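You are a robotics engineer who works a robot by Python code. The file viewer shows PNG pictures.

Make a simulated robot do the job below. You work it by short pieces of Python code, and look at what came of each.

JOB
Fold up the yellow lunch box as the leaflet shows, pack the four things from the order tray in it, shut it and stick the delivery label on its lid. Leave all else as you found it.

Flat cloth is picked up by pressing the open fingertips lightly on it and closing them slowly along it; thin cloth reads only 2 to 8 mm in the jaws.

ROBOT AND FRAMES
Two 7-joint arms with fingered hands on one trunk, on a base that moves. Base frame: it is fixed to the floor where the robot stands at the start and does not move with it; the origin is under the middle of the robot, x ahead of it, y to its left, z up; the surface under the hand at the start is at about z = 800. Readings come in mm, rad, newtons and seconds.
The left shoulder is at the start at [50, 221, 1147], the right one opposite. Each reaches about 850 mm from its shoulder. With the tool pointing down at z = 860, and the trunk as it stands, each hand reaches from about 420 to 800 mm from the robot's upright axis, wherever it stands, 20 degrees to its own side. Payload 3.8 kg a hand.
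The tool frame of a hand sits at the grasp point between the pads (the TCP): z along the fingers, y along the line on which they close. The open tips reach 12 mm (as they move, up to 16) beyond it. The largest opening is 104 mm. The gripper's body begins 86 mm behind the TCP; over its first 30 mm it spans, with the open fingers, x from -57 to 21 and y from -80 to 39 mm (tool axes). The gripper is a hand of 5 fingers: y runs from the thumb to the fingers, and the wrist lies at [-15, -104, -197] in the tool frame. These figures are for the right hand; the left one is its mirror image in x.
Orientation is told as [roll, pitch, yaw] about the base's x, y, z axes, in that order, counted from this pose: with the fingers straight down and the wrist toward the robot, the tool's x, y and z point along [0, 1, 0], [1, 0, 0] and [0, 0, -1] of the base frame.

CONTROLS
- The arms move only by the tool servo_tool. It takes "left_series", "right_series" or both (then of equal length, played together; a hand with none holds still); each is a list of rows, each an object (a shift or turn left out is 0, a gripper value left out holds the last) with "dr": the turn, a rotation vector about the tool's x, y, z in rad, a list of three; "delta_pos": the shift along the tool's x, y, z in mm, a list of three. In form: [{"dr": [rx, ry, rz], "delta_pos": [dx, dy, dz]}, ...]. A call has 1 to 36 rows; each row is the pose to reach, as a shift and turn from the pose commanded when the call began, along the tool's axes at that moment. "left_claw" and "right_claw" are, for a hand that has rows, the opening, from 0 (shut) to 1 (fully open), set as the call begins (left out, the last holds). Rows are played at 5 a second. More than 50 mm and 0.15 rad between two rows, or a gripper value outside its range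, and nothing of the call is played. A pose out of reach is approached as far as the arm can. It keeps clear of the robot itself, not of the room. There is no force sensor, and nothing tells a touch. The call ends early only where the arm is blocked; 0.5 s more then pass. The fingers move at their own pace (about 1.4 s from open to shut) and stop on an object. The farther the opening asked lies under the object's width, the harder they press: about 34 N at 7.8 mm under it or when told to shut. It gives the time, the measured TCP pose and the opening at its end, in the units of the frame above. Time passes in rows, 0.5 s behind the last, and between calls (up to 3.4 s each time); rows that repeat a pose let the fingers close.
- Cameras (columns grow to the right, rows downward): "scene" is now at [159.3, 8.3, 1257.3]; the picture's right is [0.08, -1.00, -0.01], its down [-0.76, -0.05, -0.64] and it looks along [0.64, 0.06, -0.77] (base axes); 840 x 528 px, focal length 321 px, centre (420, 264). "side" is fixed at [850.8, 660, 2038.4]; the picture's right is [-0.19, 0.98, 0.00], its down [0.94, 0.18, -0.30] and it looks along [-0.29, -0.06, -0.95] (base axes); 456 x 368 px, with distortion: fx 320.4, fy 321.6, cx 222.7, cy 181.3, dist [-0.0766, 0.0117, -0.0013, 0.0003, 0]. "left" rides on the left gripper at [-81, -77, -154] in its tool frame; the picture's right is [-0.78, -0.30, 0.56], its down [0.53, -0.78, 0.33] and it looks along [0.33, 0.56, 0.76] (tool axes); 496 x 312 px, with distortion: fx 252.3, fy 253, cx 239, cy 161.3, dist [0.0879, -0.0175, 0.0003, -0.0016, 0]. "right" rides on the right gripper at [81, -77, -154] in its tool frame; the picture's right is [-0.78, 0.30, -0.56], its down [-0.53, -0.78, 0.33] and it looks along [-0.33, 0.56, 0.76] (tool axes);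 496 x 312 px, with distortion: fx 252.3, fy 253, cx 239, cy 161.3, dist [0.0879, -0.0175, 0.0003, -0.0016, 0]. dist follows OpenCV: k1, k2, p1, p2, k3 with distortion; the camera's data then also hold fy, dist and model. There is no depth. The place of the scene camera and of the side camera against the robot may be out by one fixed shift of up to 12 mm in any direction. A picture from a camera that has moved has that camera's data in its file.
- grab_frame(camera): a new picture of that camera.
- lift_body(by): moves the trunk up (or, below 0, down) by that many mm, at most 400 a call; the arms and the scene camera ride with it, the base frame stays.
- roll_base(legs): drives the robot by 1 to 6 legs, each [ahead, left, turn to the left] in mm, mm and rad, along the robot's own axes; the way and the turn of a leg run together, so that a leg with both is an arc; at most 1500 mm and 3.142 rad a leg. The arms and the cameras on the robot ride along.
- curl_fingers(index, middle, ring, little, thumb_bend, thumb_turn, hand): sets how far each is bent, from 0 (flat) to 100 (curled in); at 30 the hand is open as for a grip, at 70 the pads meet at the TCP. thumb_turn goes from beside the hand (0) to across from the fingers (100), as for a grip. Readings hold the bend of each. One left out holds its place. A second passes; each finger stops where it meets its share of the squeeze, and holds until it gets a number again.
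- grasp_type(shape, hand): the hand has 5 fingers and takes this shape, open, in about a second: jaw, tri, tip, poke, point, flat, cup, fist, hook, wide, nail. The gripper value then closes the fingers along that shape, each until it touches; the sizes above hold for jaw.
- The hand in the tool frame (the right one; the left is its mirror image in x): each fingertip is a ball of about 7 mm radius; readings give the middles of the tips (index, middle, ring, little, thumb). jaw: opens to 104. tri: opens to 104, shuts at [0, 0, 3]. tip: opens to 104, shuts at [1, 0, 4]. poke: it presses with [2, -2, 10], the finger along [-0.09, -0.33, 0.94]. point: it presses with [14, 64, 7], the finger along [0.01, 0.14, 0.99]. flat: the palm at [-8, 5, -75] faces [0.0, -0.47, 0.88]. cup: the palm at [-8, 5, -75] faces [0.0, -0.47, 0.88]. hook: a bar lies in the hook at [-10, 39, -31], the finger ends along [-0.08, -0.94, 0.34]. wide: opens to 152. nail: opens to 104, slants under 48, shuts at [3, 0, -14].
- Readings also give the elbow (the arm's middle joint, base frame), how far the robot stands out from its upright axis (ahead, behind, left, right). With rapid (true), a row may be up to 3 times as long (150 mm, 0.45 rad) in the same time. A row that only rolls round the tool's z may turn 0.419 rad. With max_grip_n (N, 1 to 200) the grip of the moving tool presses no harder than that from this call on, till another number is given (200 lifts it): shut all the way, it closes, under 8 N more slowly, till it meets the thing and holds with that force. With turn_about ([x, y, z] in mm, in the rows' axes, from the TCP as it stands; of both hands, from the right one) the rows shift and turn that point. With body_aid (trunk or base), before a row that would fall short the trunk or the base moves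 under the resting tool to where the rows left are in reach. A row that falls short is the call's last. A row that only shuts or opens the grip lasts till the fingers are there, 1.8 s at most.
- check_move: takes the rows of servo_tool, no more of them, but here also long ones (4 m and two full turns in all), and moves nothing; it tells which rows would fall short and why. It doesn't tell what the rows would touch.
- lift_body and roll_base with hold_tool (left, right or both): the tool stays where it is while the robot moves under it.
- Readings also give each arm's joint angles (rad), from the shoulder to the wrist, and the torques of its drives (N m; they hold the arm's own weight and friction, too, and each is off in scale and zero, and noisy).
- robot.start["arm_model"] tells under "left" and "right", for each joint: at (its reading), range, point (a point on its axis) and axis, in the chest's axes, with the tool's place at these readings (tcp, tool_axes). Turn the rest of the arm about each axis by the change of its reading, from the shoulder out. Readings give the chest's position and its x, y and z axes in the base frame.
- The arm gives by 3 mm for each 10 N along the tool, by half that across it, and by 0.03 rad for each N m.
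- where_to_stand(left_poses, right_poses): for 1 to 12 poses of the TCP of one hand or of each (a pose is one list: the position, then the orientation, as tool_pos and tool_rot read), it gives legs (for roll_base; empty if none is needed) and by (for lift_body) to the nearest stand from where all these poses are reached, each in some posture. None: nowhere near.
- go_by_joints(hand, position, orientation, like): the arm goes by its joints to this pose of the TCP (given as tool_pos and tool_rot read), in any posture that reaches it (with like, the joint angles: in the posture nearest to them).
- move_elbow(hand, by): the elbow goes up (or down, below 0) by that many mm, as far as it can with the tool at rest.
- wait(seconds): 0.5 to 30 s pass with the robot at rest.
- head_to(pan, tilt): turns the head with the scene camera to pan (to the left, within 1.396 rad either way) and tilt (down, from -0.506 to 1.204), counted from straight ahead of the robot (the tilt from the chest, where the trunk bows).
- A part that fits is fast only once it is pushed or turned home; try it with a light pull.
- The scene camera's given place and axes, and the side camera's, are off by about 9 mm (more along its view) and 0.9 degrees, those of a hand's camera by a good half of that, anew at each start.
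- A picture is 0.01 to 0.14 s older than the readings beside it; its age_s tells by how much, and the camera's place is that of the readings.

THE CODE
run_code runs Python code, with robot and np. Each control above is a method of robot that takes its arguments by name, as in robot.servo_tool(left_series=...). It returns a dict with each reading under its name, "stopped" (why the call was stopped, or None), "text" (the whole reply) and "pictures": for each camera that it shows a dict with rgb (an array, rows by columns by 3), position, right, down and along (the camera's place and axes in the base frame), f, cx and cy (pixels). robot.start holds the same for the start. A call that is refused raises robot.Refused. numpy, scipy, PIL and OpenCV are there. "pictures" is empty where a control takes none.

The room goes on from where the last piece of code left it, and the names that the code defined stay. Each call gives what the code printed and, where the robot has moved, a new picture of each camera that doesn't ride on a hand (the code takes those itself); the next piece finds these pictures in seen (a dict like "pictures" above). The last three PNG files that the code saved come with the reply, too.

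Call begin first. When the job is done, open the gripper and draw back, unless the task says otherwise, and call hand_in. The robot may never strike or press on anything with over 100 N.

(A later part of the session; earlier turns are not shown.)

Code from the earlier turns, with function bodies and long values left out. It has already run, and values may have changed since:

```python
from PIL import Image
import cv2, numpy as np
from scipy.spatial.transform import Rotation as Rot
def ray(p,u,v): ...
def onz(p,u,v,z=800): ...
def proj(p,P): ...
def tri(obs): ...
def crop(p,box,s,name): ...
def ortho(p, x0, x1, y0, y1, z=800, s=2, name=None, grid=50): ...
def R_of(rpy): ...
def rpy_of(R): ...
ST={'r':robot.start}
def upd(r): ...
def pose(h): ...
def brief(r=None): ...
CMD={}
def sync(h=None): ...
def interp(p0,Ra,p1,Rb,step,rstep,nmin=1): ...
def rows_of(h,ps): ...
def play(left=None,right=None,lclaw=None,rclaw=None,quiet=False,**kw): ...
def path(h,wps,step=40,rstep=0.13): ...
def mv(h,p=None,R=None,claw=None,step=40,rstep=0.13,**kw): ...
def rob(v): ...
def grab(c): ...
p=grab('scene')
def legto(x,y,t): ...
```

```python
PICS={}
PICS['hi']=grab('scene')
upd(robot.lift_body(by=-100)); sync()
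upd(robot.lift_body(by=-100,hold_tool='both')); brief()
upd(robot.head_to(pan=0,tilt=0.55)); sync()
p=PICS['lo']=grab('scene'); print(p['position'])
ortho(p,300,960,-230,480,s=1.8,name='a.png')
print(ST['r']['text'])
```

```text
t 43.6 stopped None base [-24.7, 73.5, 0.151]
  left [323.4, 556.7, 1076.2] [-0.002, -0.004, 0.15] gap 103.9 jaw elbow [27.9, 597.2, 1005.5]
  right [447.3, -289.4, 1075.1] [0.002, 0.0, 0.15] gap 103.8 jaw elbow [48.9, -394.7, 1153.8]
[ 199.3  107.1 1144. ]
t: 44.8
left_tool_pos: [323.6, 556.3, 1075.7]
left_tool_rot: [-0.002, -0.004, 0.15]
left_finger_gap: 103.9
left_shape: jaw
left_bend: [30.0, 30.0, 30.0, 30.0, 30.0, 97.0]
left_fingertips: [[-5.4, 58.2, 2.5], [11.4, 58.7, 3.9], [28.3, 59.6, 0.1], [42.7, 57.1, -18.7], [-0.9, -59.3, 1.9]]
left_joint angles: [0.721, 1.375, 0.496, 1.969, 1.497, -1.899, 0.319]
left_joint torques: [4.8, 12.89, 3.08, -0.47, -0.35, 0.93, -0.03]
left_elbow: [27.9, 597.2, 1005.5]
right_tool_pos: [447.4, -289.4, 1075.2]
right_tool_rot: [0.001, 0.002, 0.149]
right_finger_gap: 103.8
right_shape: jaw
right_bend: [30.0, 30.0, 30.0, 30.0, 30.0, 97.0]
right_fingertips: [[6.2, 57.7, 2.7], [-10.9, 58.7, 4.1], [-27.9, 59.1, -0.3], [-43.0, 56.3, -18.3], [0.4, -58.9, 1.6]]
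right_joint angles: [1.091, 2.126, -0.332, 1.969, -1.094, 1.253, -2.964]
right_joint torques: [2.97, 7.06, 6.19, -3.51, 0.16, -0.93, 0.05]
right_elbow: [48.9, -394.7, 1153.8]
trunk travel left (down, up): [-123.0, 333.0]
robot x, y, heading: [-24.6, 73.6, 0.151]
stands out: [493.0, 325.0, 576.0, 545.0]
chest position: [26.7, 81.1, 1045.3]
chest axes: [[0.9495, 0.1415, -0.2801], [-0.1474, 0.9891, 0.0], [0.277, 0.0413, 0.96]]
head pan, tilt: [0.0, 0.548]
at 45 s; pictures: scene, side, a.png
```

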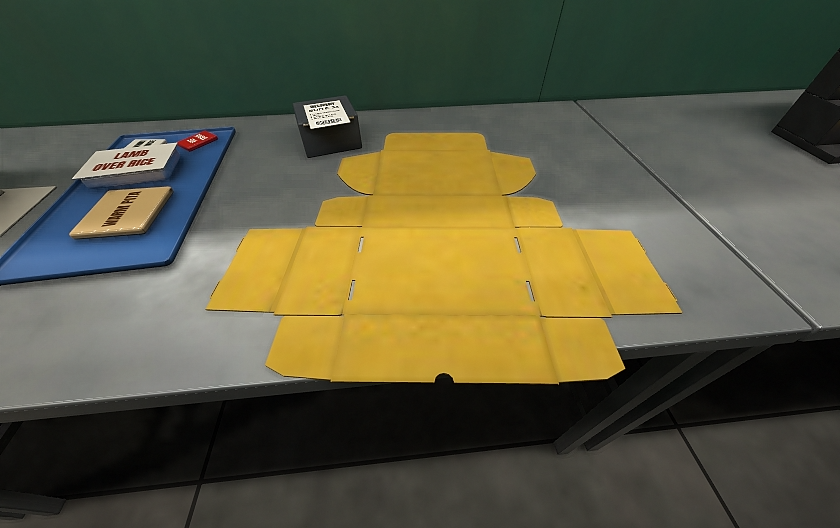

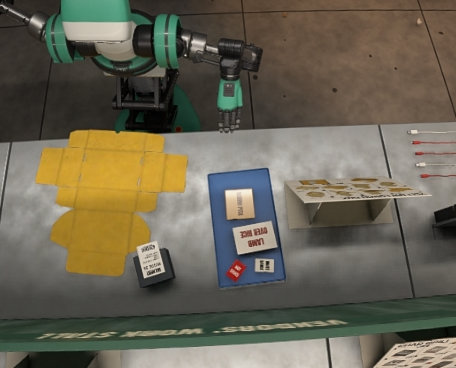

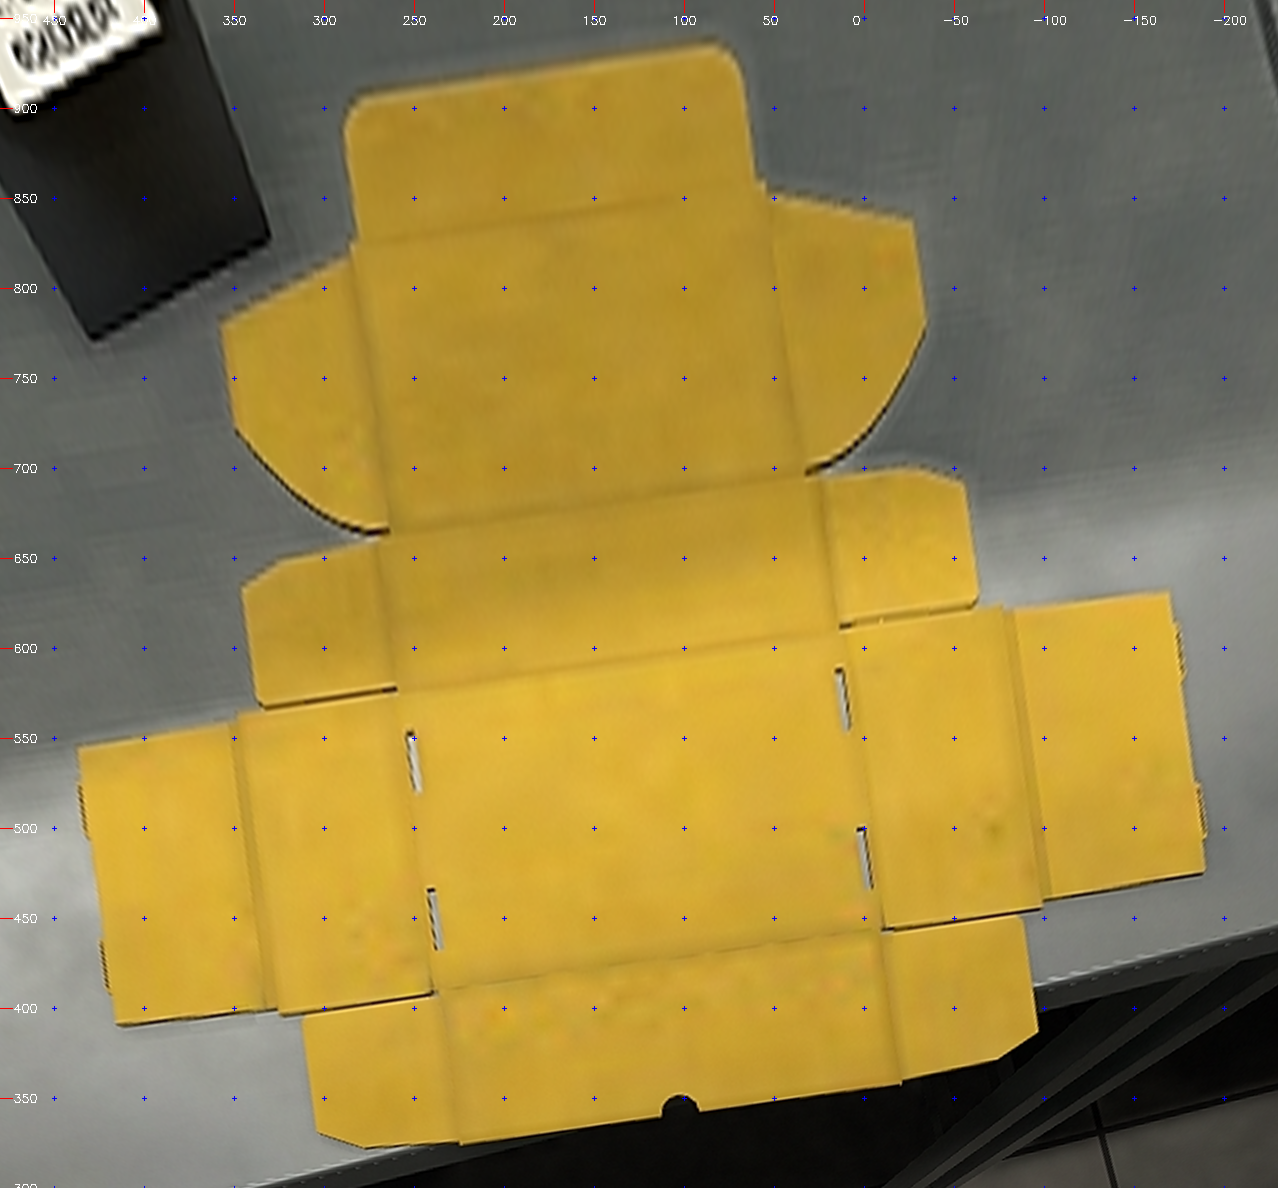

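```python
AM=robot.start['arm_model']
def chest(r=None):
    r=r or ST['r']; return np.array(r['chest position'],float),np.array(r['chest axes'],float).T
def fk(h,q,ch=None,full=False):
    m=AM[h]; R=np.eye(3); t=np.zeros(3); pts=[];axs=[]
    for i in range(7):
        P=np.array(m['point'][i]);a=np.array(m['axis'][i]);a=a/np.linalg.norm(a)
        pts.append(R@P+t);axs.append(R@a)
        Ri=Rot.from_rotvec(a*(q[i]-m['at'][i])).as_matrix()
        t=t+R@(P-Ri@P); R=R@Ri
    cp,cR=ch or chest()
    p=cp+cR@(R@np.array(m['tcp'])+t); Rt=cR@R@np.array(m['tool_axes']).T
    if full: return p,Rt,[cp+cR@x for x in pts],[cR@x for x in axs]
    return p,Rt
for h in('left','right'):
    p,R,pts,_=fk(h,ST['r'][h+'_joint angles'],full=True); print(p,rpy_of(R).round(3).tolist(),np.array(pts))
from scipy.optimize import least_squares
def ik(h,p,R,q0=None,ch=None,margin=0.05,w=0.3):
    m=AM[h]; lo=np.array(m['range'])[:,0]+margin; hi=np.array(m['range'])[:,1]-margin
    q0=np.clip(np.array(ST['r'][h+'_joint angles'] if q0 is None else q0),lo+1e-3,hi-1e-3); ch=ch or chest()
    def f(q):
        a,A=fk(h,q,ch); return np.r_[a-p,200*Rot.from_matrix(A.T@R).as_rotvec(),w*(q-q0)]
    s=least_squares(f,q0,bounds=(lo,hi),max_nfev=60)
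    return s.x,float(np.linalg.norm(s.fun[:6]))
r=mv('left',rob([480,130,1000]),R_of([0,0,0.15-1.0]))
print(r['text'])
```

```text
[ 325.   556.3 1077. ] [-0.002, -0.005, 0.149] [[  42.   237.1 1034.4]
 [  31.9  305.3 1034.5]
 [  26.4  391.4 1019. ]
 [  30.6  597.5 1006.5]
 [  94.1  603.7 1094.9]
 [ 218.5  555.8 1273.7]
 [ 251.5  560.7 1230. ]]
[ 448.1 -288.6 1075.7] [0.001, 0.002, 0.152] [[  86.9  -63.8 1034.4]
 [  97.1 -132.1 1034.4]
 [  75.  -210.6 1066.3]
 [  49.4 -395.3 1155.3]
 [ 146.9 -387.9 1203.6]
 [ 347.5 -319.4 1273.1]
 [ 380.1 -314.4 1229.1]]
left [ 427.3  272.  1000.2] [0.001, 0.003, -0.848] err [-3.1 -2.3  0.2] 0.004 gap 103.9
t: 46.9
left_tool_pos: [427.3, 272.0, 1000.2]
left_tool_rot: [0.001, 0.003, -0.848]
left_finger_gap: 103.9
left_shape: jaw
left_bend: [30.0, 30.0, 30.0, 30.0, 30.0, 97.0]
left_fingertips: [[-5.4, 58.2, 2.5], [11.4, 58.7, 3.9], [28.3, 59.6, 0.1], [42.7, 57.1, -18.7], [-0.9, -59.3, 1.9]]
left_joint angles: [-0.086, 2.229, 0.717, 2.019, 2.381, -0.887, -0.276]
left_joint torques: [7.37, 5.05, 4.25, -5.26, 0.11, 0.97, -0.06]
left_elbow: [93.6, 539.7, 1200.0]
right_tool_pos: [447.1, -289.3, 1075.3]
right_tool_rot: [-0.001, 0.002, 0.149]
right_finger_gap: 103.8
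right_shape: jaw
right_bend: [30.0, 30.0, 30.0, 30.0, 30.0, 97.0]
right_fingertips: [[6.2, 57.7, 2.7], [-10.9, 58.7, 4.1], [-27.9, 59.1, -0.3], [-43.0, 56.3, -18.3], [0.4, -58.9, 1.6]]
right_joint angles: [1.094, 2.131, -0.316, 1.958, -1.084, 1.267, -2.967]
right_joint torques: [3.23, 6.64, 6.02, -3.85, 0.15, -0.92, 0.04]
right_elbow: [50.4, -396.6, 1150.0]
left joints allow a turn about the tool's z of: [1.745, -1.92]
trunk travel left (down, up): [-123.0, 333.0]
robot x, y, heading: [-24.6, 73.5, 0.151]
stands out: [554.0, 325.0, 520.0, 544.0]
chest position: [26.6, 81.1, 1038.7]
chest axes: [[0.9474, 0.1411, -0.2873], [-0.1474, 0.9891, -0.0002], [0.2842, 0.0425, 0.9578]]
head pan, tilt: [0.0, 0.548]
at 47 s; pictures: scene, side
```

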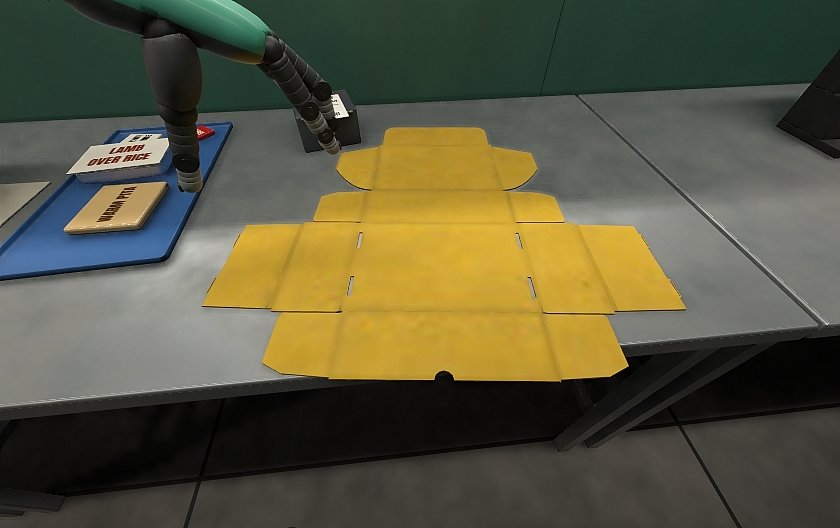

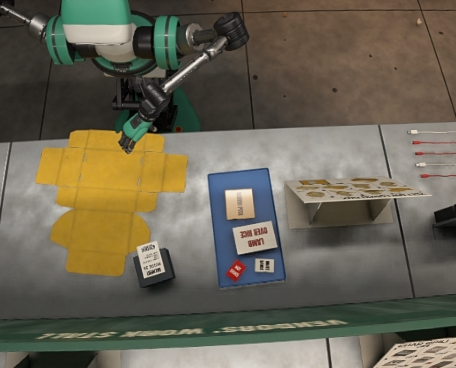

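```python
mv('left',rob([460,40,960]),R_of([0,0,0.15-1.45]))
upd(robot.head_to(pan=0.2,tilt=0.3))
ims=[];HS={}
def shot(lbl):
    p=grab('scene'); r=ST['r']; HS[lbl]=(p,r)
    im=np.ascontiguousarray(p['rgb'][60:400,230:630]); cv2.putText(im,lbl,(5,330),0,0.7,(255,255,255),2); ims.append(im)
    print(lbl,r['left_bend'],r['left_fingertips'],r['left_finger_gap'])
for s in ['jaw','nail','flat','poke','point','hook']:
    upd(robot.grasp_type(shape=s,hand='left')); shot(s)
    if s in('nail','jaw'):
        for c in (0.45,0.2,0.0):
            play(left=[CMD['left']]*3,lclaw=c,quiet=True); shot(s+str(c))
Image.fromarray(np.vstack([np.hstack(ims[i:i+4]) for i in (0,4,8)])).save('a.png')
```

```text
left [421.  179.6 958.8] [0.001, 0.001, -1.302] err [-3.1 -2.6 -1.2] 0.002 gap 103.9
jaw [30.0, 30.0, 30.0, 30.0, 30.0, 97.0] [[-5.4, 58.2, 2.5], [11.4, 58.7, 3.9], [28.3, 59.6, 0.1], [42.7, 57.1, -18.7], [-0.9, -59.3, 1.9]] 103.9
jaw0.45 [52.0, 52.0, 52.0, 52.0, 53.0, 100.0] [[-6.7, 29.7, 4.9], [10.9, 29.7, 3.9], [26.8, 30.9, -0.1], [42.2, 33.0, -12.6], [0.5, -30.7, 3.0]] 45.5
jaw0.2 [62.0, 62.0, 62.0, 62.0, 63.0, 100.0] [[-5.7, 17.6, 3.7], [11.1, 18.2, 4.4], [27.1, 17.6, 0.0], [42.9, 20.2, -12.1], [-0.4, -18.5, 2.9]] 19.5
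jaw0.0 [71.0, 71.0, 71.0, 71.0, 75.0, 100.0] [[-7.0, -0.4, 2.7], [12.8, 3.2, 3.0], [27.3, 4.1, -0.3], [43.9, 6.5, -12.1], [2.1, 5.7, -0.3]] 0.1
nail [32.0, 92.0, 93.0, 94.0, 33.0, 99.0] [[-0.5, 55.7, 3.5], [7.3, -4.1, -45.9], [25.3, -8.8, -52.7], [36.5, -9.6, -59.2], [0.8, -55.6, 3.3]] 94.8
nail0.45 [61.0, 93.0, 95.0, 96.0, 39.0, 100.0] [[-1.3, 29.9, -14.0], [8.8, -4.0, -47.5], [24.9, -7.3, -55.9], [36.5, -7.6, -62.0], [-0.4, -30.8, -13.4]] 46.0
nail0.2 [72.0, 93.0, 95.0, 96.0, 50.0, 100.0] [[-2.2, 17.5, -13.8], [8.8, -4.0, -47.5], [25.6, -6.3, -55.1], [36.5, -7.6, -62.0], [-2.3, -18.0, -15.2]] 20.7
nail0.0 [77.0, 95.0, 97.0, 98.0, 51.0, 100.0] [[-5.3, 4.0, -14.7], [8.6, -4.0, -50.3], [24.9, -6.8, -58.0], [36.0, -8.2, -64.3], [-1.4, -6.4, -14.8]] 0.0
flat [6.0, 3.0, 8.0, 16.0, 34.0, 35.0] [[-10.4, 90.4, -19.0], [11.2, 101.7, -14.6], [33.3, 88.3, -15.6], [54.6, 66.5, -27.4], [-41.7, 53.6, -46.1]] 96.3
poke [70.0, 90.0, 93.0, 92.0, 100.0, 93.0] [[-3.1, 3.5, 3.9], [9.5, -3.5, -43.5], [24.4, -6.8, -51.6], [37.3, -7.8, -55.6], [-10.4, 1.5, -38.0]] 0.0
point [27.0, 97.0, 97.0, 97.0, 100.0, 59.0] [[-14.3, 64.1, -1.0], [9.3, -8.2, -52.2], [25.2, -8.9, -57.9], [38.2, -10.0, -62.2], [-17.8, 32.8, -27.0]] 0.0
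hook [57.0, 51.0, 55.0, 62.0, 73.0, 13.0] [[-8.1, 35.3, -15.8], [9.5, 38.4, -10.2], [27.8, 33.7, -13.6], [48.1, 24.6, -28.2], [-48.8, 50.4, -42.6]] 40.4
at 68 s; pictures: scene, side, a.png
```

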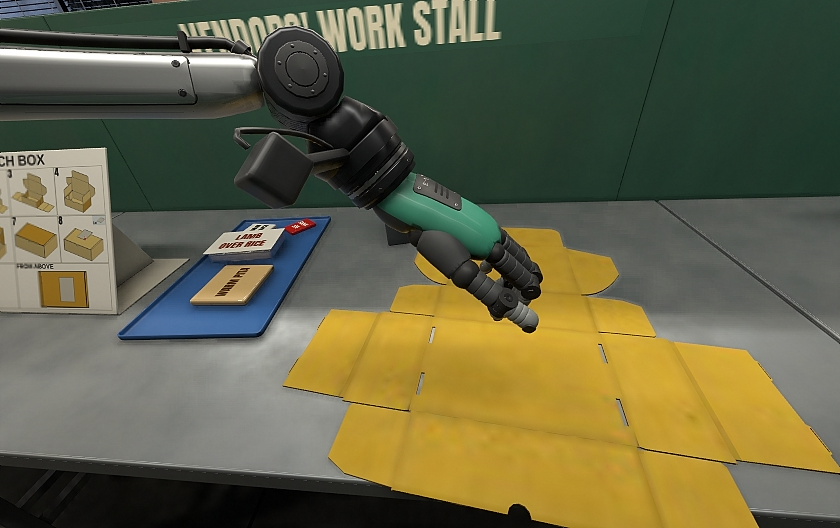

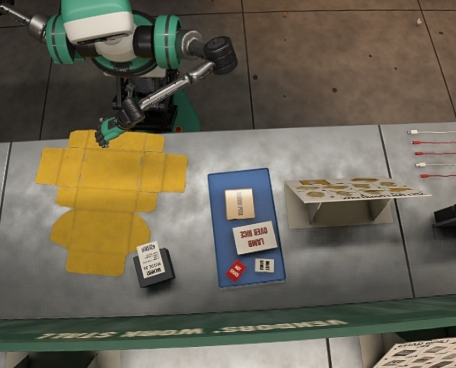

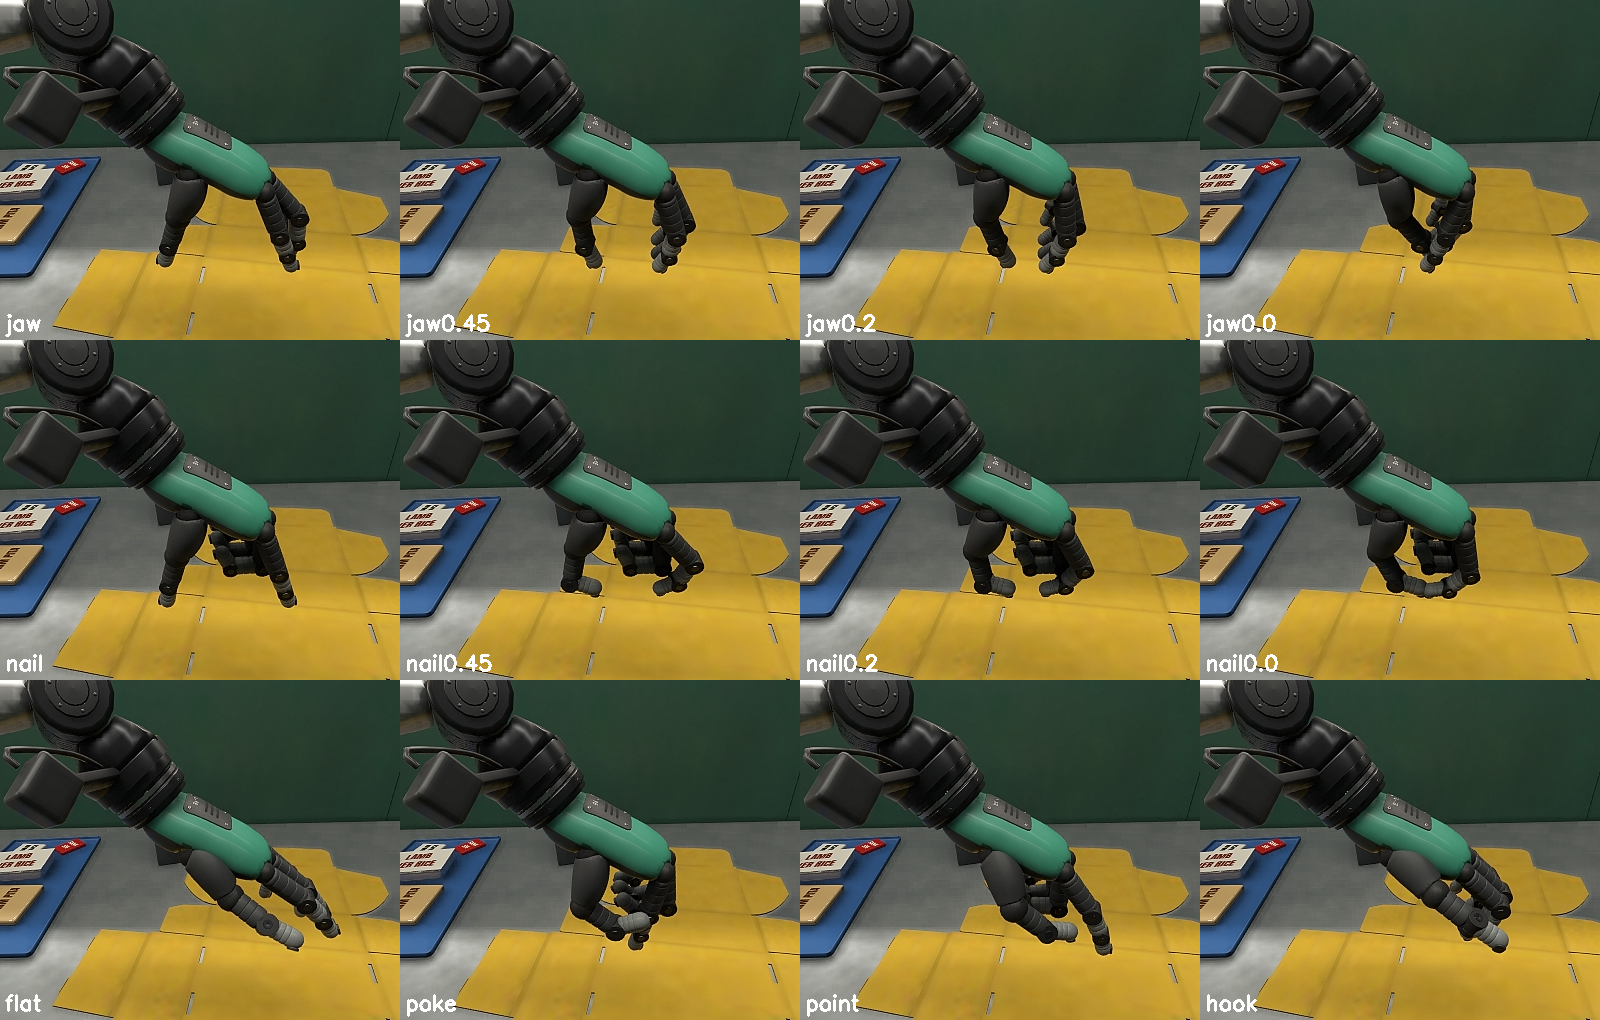

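```python
def tips(h,r=None):
    r=r or ST['r']; return np.array(r[h+'_tool_pos'])+np.array(r[h+'_fingertips'])@R_of(r[h+'_tool_rot']).T
upd(robot.grasp_type(shape='nail',hand='left'))
mv('left',rob([380,0,1075]),R_of([0,0,0.15-1.57]),claw=0.4)
upd(robot.head_to(pan=0.0,tilt=0.1))
p=grab('scene'); print(ST['r']['text'])
def marks(p,P,box,s,name,rad=None):
    im=np.array(Image.fromarray(p['rgb']).crop(box).resize((int((box[2]-box[0])*s),int((box[3]-box[1])*s)),Image.LANCZOS))
    P=np.atleast_2d(P)
    for X,uv in zip(P,proj(p,P)):
        c=tuple(int(round(x)) for x in ((uv+0.5-box[:2])*s-0.5))
        cv2.drawMarker(im,c,(255,0,0),0,7,1)
        if rad: cv2.circle(im,c,int(rad*s*p['f']/((X-p['position'])@p['along'])),(0,255,0),1)
    if name: Image.fromarray(im).save(name)
    return im
uv=proj(p,tips('left')); print(uv)
c=uv[[0,4]].mean(0).astype(int)
marks(p,tips('left'),(c[0]-140,c[1]-150,c[0]+140,c[1]+50),5,'a.png',7)
q=grab('left'); marks(q,tips('left'),(0,0,496,312),3,'b.png',7);
```

```text
left [ 351.2  130.8 1075.9] [-0.001, -0.003, -1.417] err [0.2 0.  0.9] 0.004 gap 43.8
t: 71.5
left_tool_pos: [352.5, 130.6, 1074.9]
left_tool_rot: [-0.003, -0.003, -1.417]
left_finger_gap: 41.5
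left_shape: nail
left_bend: [64.0, 93.0, 95.0, 96.0, 42.0, 100.0]
left_fingertips: [[-0.4, 27.3, -13.9], [9.4, -4.5, -47.5], [24.9, -7.7, -54.5], [36.9, -7.8, -61.9], [-1.4, -29.0, -14.5]]
left_joint angles: [-0.442, 2.412, 1.381, 1.911, 2.539, -1.129, -0.428]
left_joint torques: [8.32, 0.26, 3.84, -5.18, 0.15, 0.81, -0.03]
left_elbow: [169.4, 498.9, 1203.5]
right_tool_pos: [447.5, -289.5, 1074.8]
right_tool_rot: [0.001, 0.002, 0.149]
right_finger_gap: 103.8
right_shape: jaw
right_bend: [30.0, 30.0, 30.0, 30.0, 30.0, 97.0]
right_fingertips: [[6.2, 57.7, 2.7], [-10.9, 58.7, 4.1], [-27.9, 59.1, -0.3], [-43.0, 56.3, -18.3], [0.4, -58.9, 1.6]]
right_joint angles: [1.094, 2.129, -0.321, 1.962, -1.089, 1.262, -2.965]
right_joint torques: [2.98, 7.31, 6.21, -3.58, 0.15, -0.93, 0.04]
right_elbow: [50.8, -394.5, 1149.4]
trunk travel left (down, up): [-123.0, 333.0]
robot x, y, heading: [-24.7, 73.6, 0.151]
stands out: [490.0, 325.0, 461.0, 544.0]
chest position: [27.0, 81.3, 1041.2]
chest axes: [[0.948, 0.1413, -0.285], [-0.1474, 0.9891, 0.0001], [0.2819, 0.0419, 0.9585]]
head pan, tilt: [0.0, 0.099]
[[473.2 347.3]
 [408.9 278.2]
 [403.4 253.8]
 [403.8 233.6]
 [359.9 348.3]]
at 72 s; pictures: scene, side, a.png, b.png
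```

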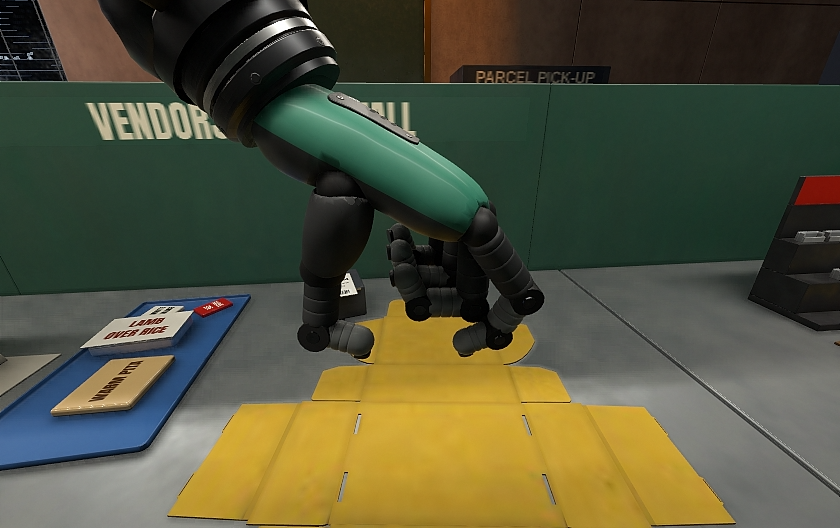

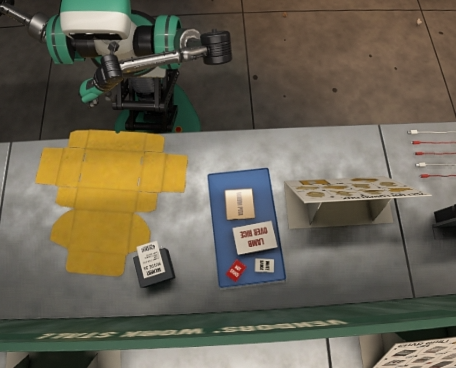

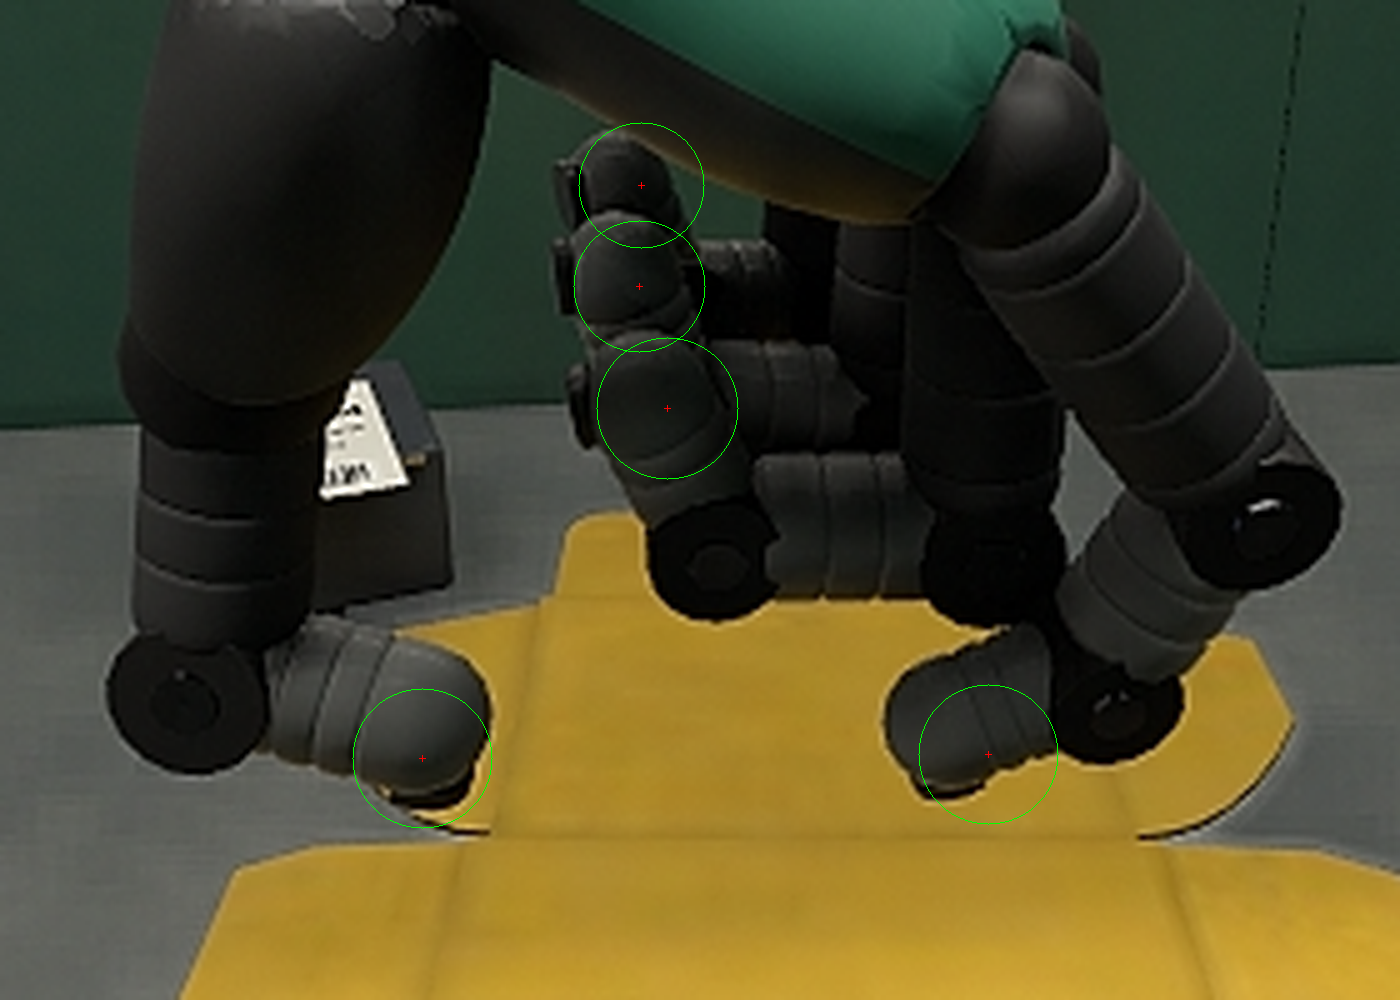

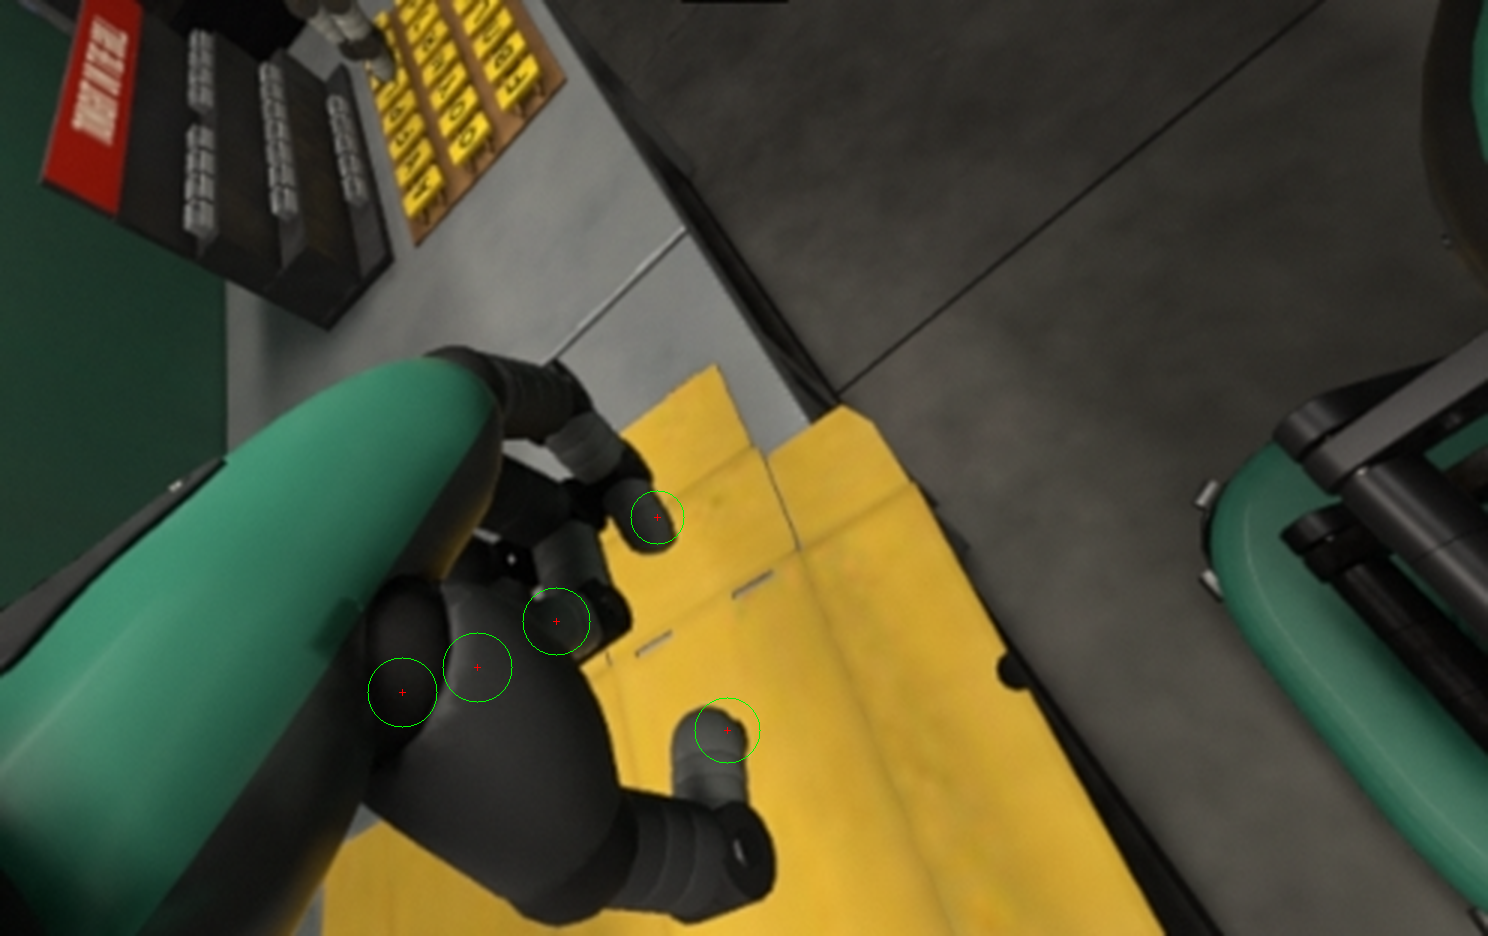

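```python
CAL=[]
def snap(c):
    p=grab(c); p['cam']=c; return p
upd(robot.grasp_type(shape='fist',hand='left')); upd(robot.grasp_type(shape='fist',hand='right'))
mv('left',rob([430,250,1050]),R_of([0,0,0.15-0.6]),quiet=True)
upd(robot.lift_body(by=100,hold_tool='both')); sync()
for h,sg in(('left',1),('right',-1)):
    for pos,rpy in [([450,230,1020],[0,0,-0.6]),([500,80,1000],[0,0,-1.0]),([520,60,1080],[-0.3,0.2,-0.7]),([600,180,980],[-0.3,0.3,-0.3]),([500,200,950],[-0.5,0,0.0]),([620,120,1000],[-0.2,0.4,-1.1]),([470,330,1050],[-0.5,0,-0.2])]:
        R=Rot.from_euler('z',0.15).as_matrix()@R_of([sg*rpy[0],rpy[1],sg*rpy[2]])
        r=mv(h,rob([pos[0],sg*pos[1],pos[2]]),R)
        robot.wait(seconds=0.5)
        CAL.append(snap(h))
    mv(h,rob([430,sg*400,1080]),R_of([0,0,0.15-sg*0.3]))
ims=[cv2.resize(p['rgb'],(372,234)) for p in CAL]+[np.zeros((234,372,3),np.uint8)]*2
Image.fromarray(np.vstack([np.hstack(ims[i:i+4]) for i in (0,4,8,12)])).save('a.png')
```

```text
left [ 386.5  367.2 1020.8] [0.004, 0.0, -0.449] err [ 0.8 -1.5  0.8] 0.004 gap 0.0
left [ 458.9  228.2 1001.1] [0.004, 0.0, -0.844] err [1.2 0.4 1.1] 0.007 gap 0.0
left [ 480.2  208.8 1081.9] [-0.297, 0.2, -0.548] err [-0.3 -2.2  1.9] 0.003 gap 0.0
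left [542.9 339.4 981.9] [-0.297, 0.297, -0.151] err [ 1.5 -2.3  1.9] 0.005 gap 0.0
left [437.9 345.1 949.7] [-0.495, -0.007, 0.156] err [-1.6 -1.3 -0.3] 0.010 gap 0.0
left [538.6 300.1 987.4] [-0.227, 0.278, -0.684] err [-31.5  14.6 -12.6] 0.302 gap 0.0
left [ 312.8  427.9 1009.1] [-0.612, -0.057, 0.231] err [-77.4 -42.6 -40.9] 0.305 gap 0.0
left [ 245.   480.4 1029.6] [-0.107, -0.07, 0.133] err [-95.2 -53.2 -50.4] 0.307 gap 0.0
right [ 452.7  -86.5 1019.3] [0.001, 0.001, 0.75] err [-2.1 -0.3 -0.7] 0.001 gap 0.2
right [ 469.     0.3 1011.3] [0.001, 0.001, 0.959] err [-12.6 -69.4  11.3] 0.191 gap 0.2
right [ 487.1   17.7 1089.1] [0.303, 0.196, 0.658] err [-11.3 -74.7   9.1] 0.193 gap 0.2
right [ 563.6 -104.8  989.5] [0.301, 0.296, 0.262] err [-31.9 -90.7   9.5] 0.188 gap 0.2
right [ 463.5 -121.9  961.4] [0.499, -0.005, -0.04] err [-36.3 -72.9  11.4] 0.190 gap 0.2
right [541.8 -74.5 991.2] [0.255, 0.222, 0.67] err [ -64.5 -122.7   -8.8] 0.624 gap 0.2
right [ 369.7 -176.3  992.4] [0.55, -0.033, -0.023] err [-119.9    5.7  -57.6] 0.377 gap 0.2
right [ 368.7 -180.5  995.3] [0.534, -0.036, -0.022] err [-92.   76.7 -84.7] 0.703 gap 0.2
at 112 s; pictures: scene, side, a.png
```

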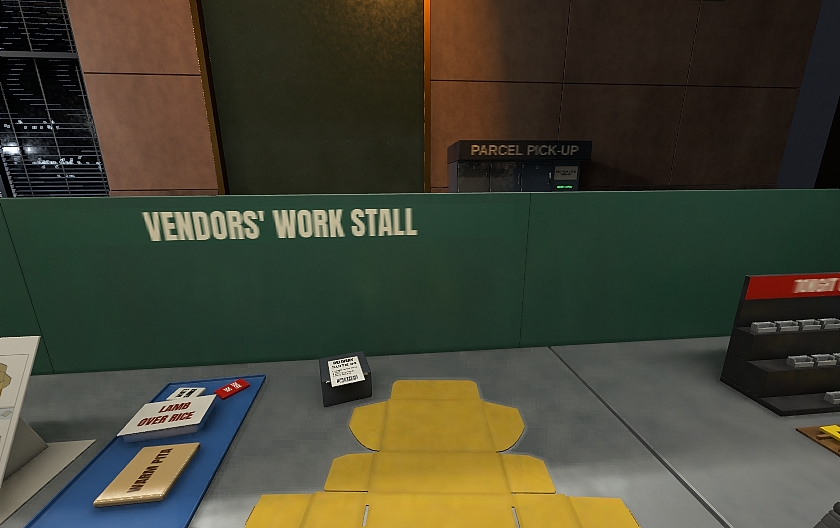

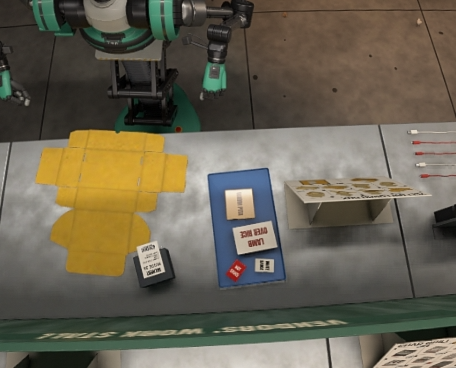

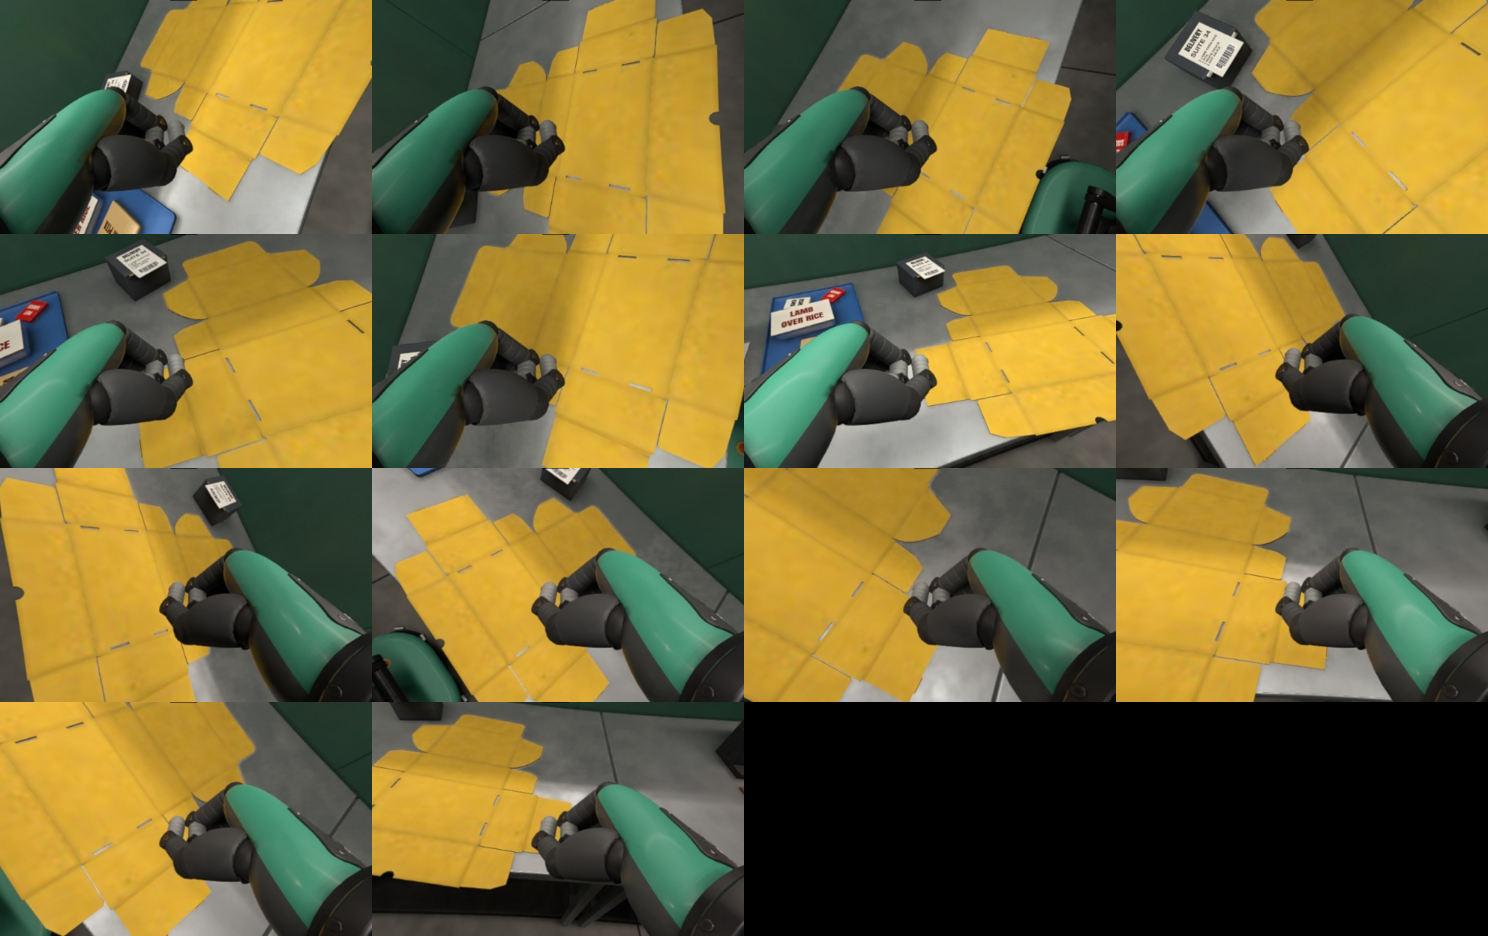

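```python
print(ST['r']['text']); print([k for k in ST['r'].keys()])
sync()
ps=path('right',[(rob([430,-400,1080]),R_of([0,0,0.45]))])
c=robot.check_move(right_series=rows_of('right',ps)); print(c)
ps=path('left',[(rob([430,400,1080]),R_of([0,0,0.15-0.3]))])
c=robot.check_move(left_series=rows_of('left',ps)); print(c)
```

```text
t: 112.5
left_tool_pos: [244.8, 480.9, 1029.8]
left_tool_rot: [-0.108, -0.069, 0.134]
left_finger_gap: 0.0
left_shape: fist
left_bend: [100.0, 100.0, 100.0, 100.0, 85.0, 85.0]
left_fingertips: [[-5.7, -5.4, -57.1], [10.9, -6.5, -57.0], [25.3, -9.7, -63.1], [36.9, -10.1, -67.3], [-19.5, 17.6, -18.4]]
left_joint angles: [-0.693, 0.929, 1.354, 2.512, 1.494, -1.431, 0.351]
left_joint torques: [0.7, 7.93, 3.23, -0.15, -0.27, 0.98, -0.02]
left_elbow: [-148.8, 531.6, 1038.0]
right_tool_pos: [368.7, -180.5, 995.3]
right_tool_rot: [0.534, -0.036, -0.022]
right_finger_gap: 0.2
right_shape: fist
right_bend: [100.0, 100.0, 100.0, 100.0, 86.0, 84.0]
right_fingertips: [[6.4, -6.0, -57.9], [-9.8, -6.6, -57.9], [-25.5, -9.2, -62.7], [-37.3, -10.3, -67.1], [20.2, 17.9, -19.5]]
right_joint angles: [1.15, 2.283, -1.15, 2.515, -1.148, 0.438, -2.684]
right_joint torques: [1.06, 4.58, 5.45, -1.59, 0.35, -1.01, 0.0]
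right_elbow: [-44.7, -392.7, 1245.2]
right hand out of reach, approached as far as the arm can: row 1 (row 1: joint 4 at its end (1 is at the shoulder); short by 18.0 mm and 0.105 rad)
right joints allow a turn about the tool's z of: [0.0, -0.175]
trunk travel left (down, up): [-223.0, 233.0]
robot x, y, heading: [-24.7, 73.6, 0.151]
stands out: [384.0, 325.0, 537.0, 528.0]
chest position: [-13.5, 75.4, 1150.0]
chest axes: [[0.9789, 0.1458, -0.1434], [-0.1474, 0.9891, 0.0], [0.1419, 0.0212, 0.9897]]
head pan, tilt: [0.0, 0.099]
['stopped', 'text', 't', 'left_tool_pos', 'left_tool_rot', 'left_finger_gap', 'left_shape', 'left_bend', 'left_fingertips', 'left_joint angles', 'left_joint torques', 'left_elbow', 'right_tool_pos', 'right_tool_rot', 'right_finger_gap', 'right_shape', 'right_bend', 'right_fingertips', 'right_joint angles', 'right_joint torques', 'right_elbow', 'right hand out of reach, approached as far as the arm can', "right joints allow a turn about the tool's z of", 'trunk travel left (down, up)', 'robot x, y, heading', 'stands out', 'chest position', 'chest axes', 'head pan, tilt', 'pictures']
{'stopped': None, 'text': 'right hand would fall short: row 6 (row 6: joint 7 at its end (1 is at the shoulder); short by 21.0 mm and 0.105 rad; another posture of the arm reaches the last pose; with body_aid the robot looks for a place from which the rows are in reach)\nright fingertips at the last pose, as now bent (base frame): [[453.0, -250.0, 1136.0], [459.0, -265.0, 1137.0], [463.0, -280.0, 1142.0], [468.0, -290.0, 1146.0], [468.0, -227.0, 1099.0]]', 'right hand would fall short': 'row 6 (row 6: joint 7 at its end (1 is at the shoulder); short by 21.0 mm and 0.105 rad; another posture of the arm reaches the last pose; with body_aid the robot looks for a place from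 which the rows are in reach)', 'right fingertips at the last pose, as now bent (base frame)': [[453.0, -250.0, 1136.0], [459.0, -265.0, 1137.0], [463.0, -280.0, 1142.0], [468.0, -290.0, 1146.0], [468.0, -227.0, 1099.0]], 'pictures': {}}
{'stopped': None, 'text': 'every row is in reach\nleft fingertips at the last pose, as now bent (base frame): [[334.0, 528.0, 1135.0], [334.0, 545.0, 1135.0], [334.0, 560.0, 1141.0], [336.0, 572.0, 1145.0], [355.0, 511.0, 1097.0]]', 'every row is in reach': '', 'left fingertips at the last pose, as now bent (base frame)': [[334.0, 528.0, 1135.0], [334.0, 545.0, 1135.0], [334.0, 560.0, 1141.0], [336.0, 572.0, 1145.0], [355.0, 511.0, 1097.0]], 'pictures': {}}
at 112 s; pictures: scene, side
```

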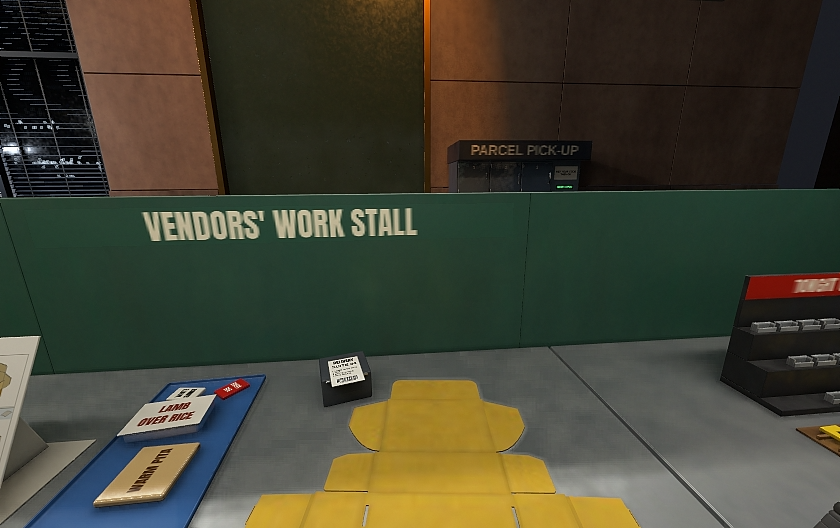

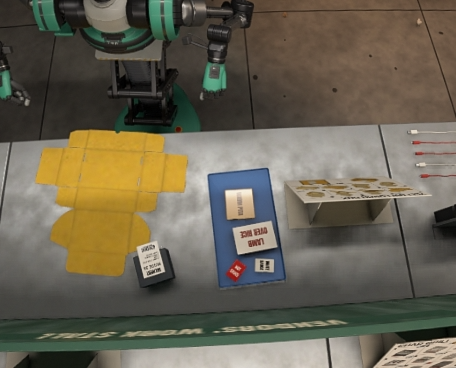

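```python
class Short(Exception): pass
def check(left=None,right=None):
    P={k:list(v) for k,v in {'left':left,'right':right}.items() if v}
    n=max(len(v) for v in P.values())
    for k in P: P[k]+= [P[k][-1]]*(n-len(P[k]))
    idx=list(range(n)) if n<=36 else sorted(set(np.linspace(0,n-1,36).round().astype(int)))
    c=robot.check_move(**{k+'_series':rows_of(k,[v[i] for i in idx]) for k,v in P.items()})
    return ('every row is in reach' in c['text']), '\n'.join(l for l in c['text'].split('\n') if 'fingertips' not in l)
def play(left=None,right=None,lclaw=None,rclaw=None,quiet=False,chk=True,**kw):
    P={'left':left,'right':right}; P={k:list(v) for k,v in P.items() if v}
    n=max(len(v) for v in P.values())
    for k in P: P[k]+= [P[k][-1]]*(n-len(P[k]))
    if chk:
        ok,t=check(**P)
        if not ok: raise Short('CHECK: '+t)
    for i in range(0,n,36):
        a={k+'_series':rows_of(k,v[i:i+36]) for k,v in P.items()}
        if lclaw is not None and i==0: a['left_claw']=lclaw
        if rclaw is not None and i==0: a['right_claw']=rclaw
        r=upd(robot.servo_tool(**a,**kw))
        for k,v in P.items(): CMD[k]=v[i:i+36][-1]
        odd=[l for l in r['text'].split('\n') if 'out of reach' in l or 'short by' in l]
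        if r['stopped'] or odd:
            for k in P: sync(k)
            brief(); raise Short('RUN: %s %s'%(r['stopped'],odd))
    if not quiet:
        for k in P:
            p,R=pose(k); print(k,p,[round(x,3) for x in r[k+'_tool_rot']],'err',p-P[k][-1][0],'%.3f'%Rot.from_matrix(R.T@P[k][-1][1]).magnitude(),'gap',r[k+'_finger_gap'],'q',[round(x,2) for x in r[k+'_joint angles']])
    return r
qL=np.array([0.422,0.984,0.518,2.086,1.121,-1.897,0.182])
print(fk('left',qL)[0],rpy_of(fk('left',qL)[1]).round(2).tolist())
import itertools
for sg in [(1,1,1,1,1,1,1),(1,1,-1,1,-1,1,-1),(1,1,-1,1,-1,-1,-1)]:
    p_,R_=fk('right',qL*sg); print(sg,p_,rpy_of(R_).round(2).tolist())
mv('left',rob([450,380,1080]),R_of([0,0,0.15-0.3]))
mv('right',rob([450,-330,1100]),R_of([0.3,0,0.15]))
```

```text
[ 324.2  556.6 1073.2] [-0.0, 0.0, 0.15]
(1, 1, 1, 1, 1, 1, 1) [ 449.8 -286.7 1073.3] [0.0, 0.0, 0.15]
(1, 1, -1, 1, -1, 1, -1) [ 451.2 -328.5 1090.1] [-1.88, -0.38, -0.13]
(1, 1, -1, 1, -1, -1, -1) [243.7 -21.9 884.5] [-1.17, 0.42, -2.5]
left [ 363.   514.5 1081.2] [-0.001, 0.002, -0.15] err [-0.  -2.5  1.2] 0.002 gap 0.0 q [-0.63, 1.52, 1.2, 1.99, 1.65, -1.34, 0.1]
right [ 470.9 -179.7 1098.5] [0.296, 0.002, 0.155] err [ 1.   5.3 -1.5] 0.007 gap 0.2 q [0.87, 1.67, -0.35, 2.06, -1.38, 1.17, -2.58]
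at 116 s; pictures: scene, side
```

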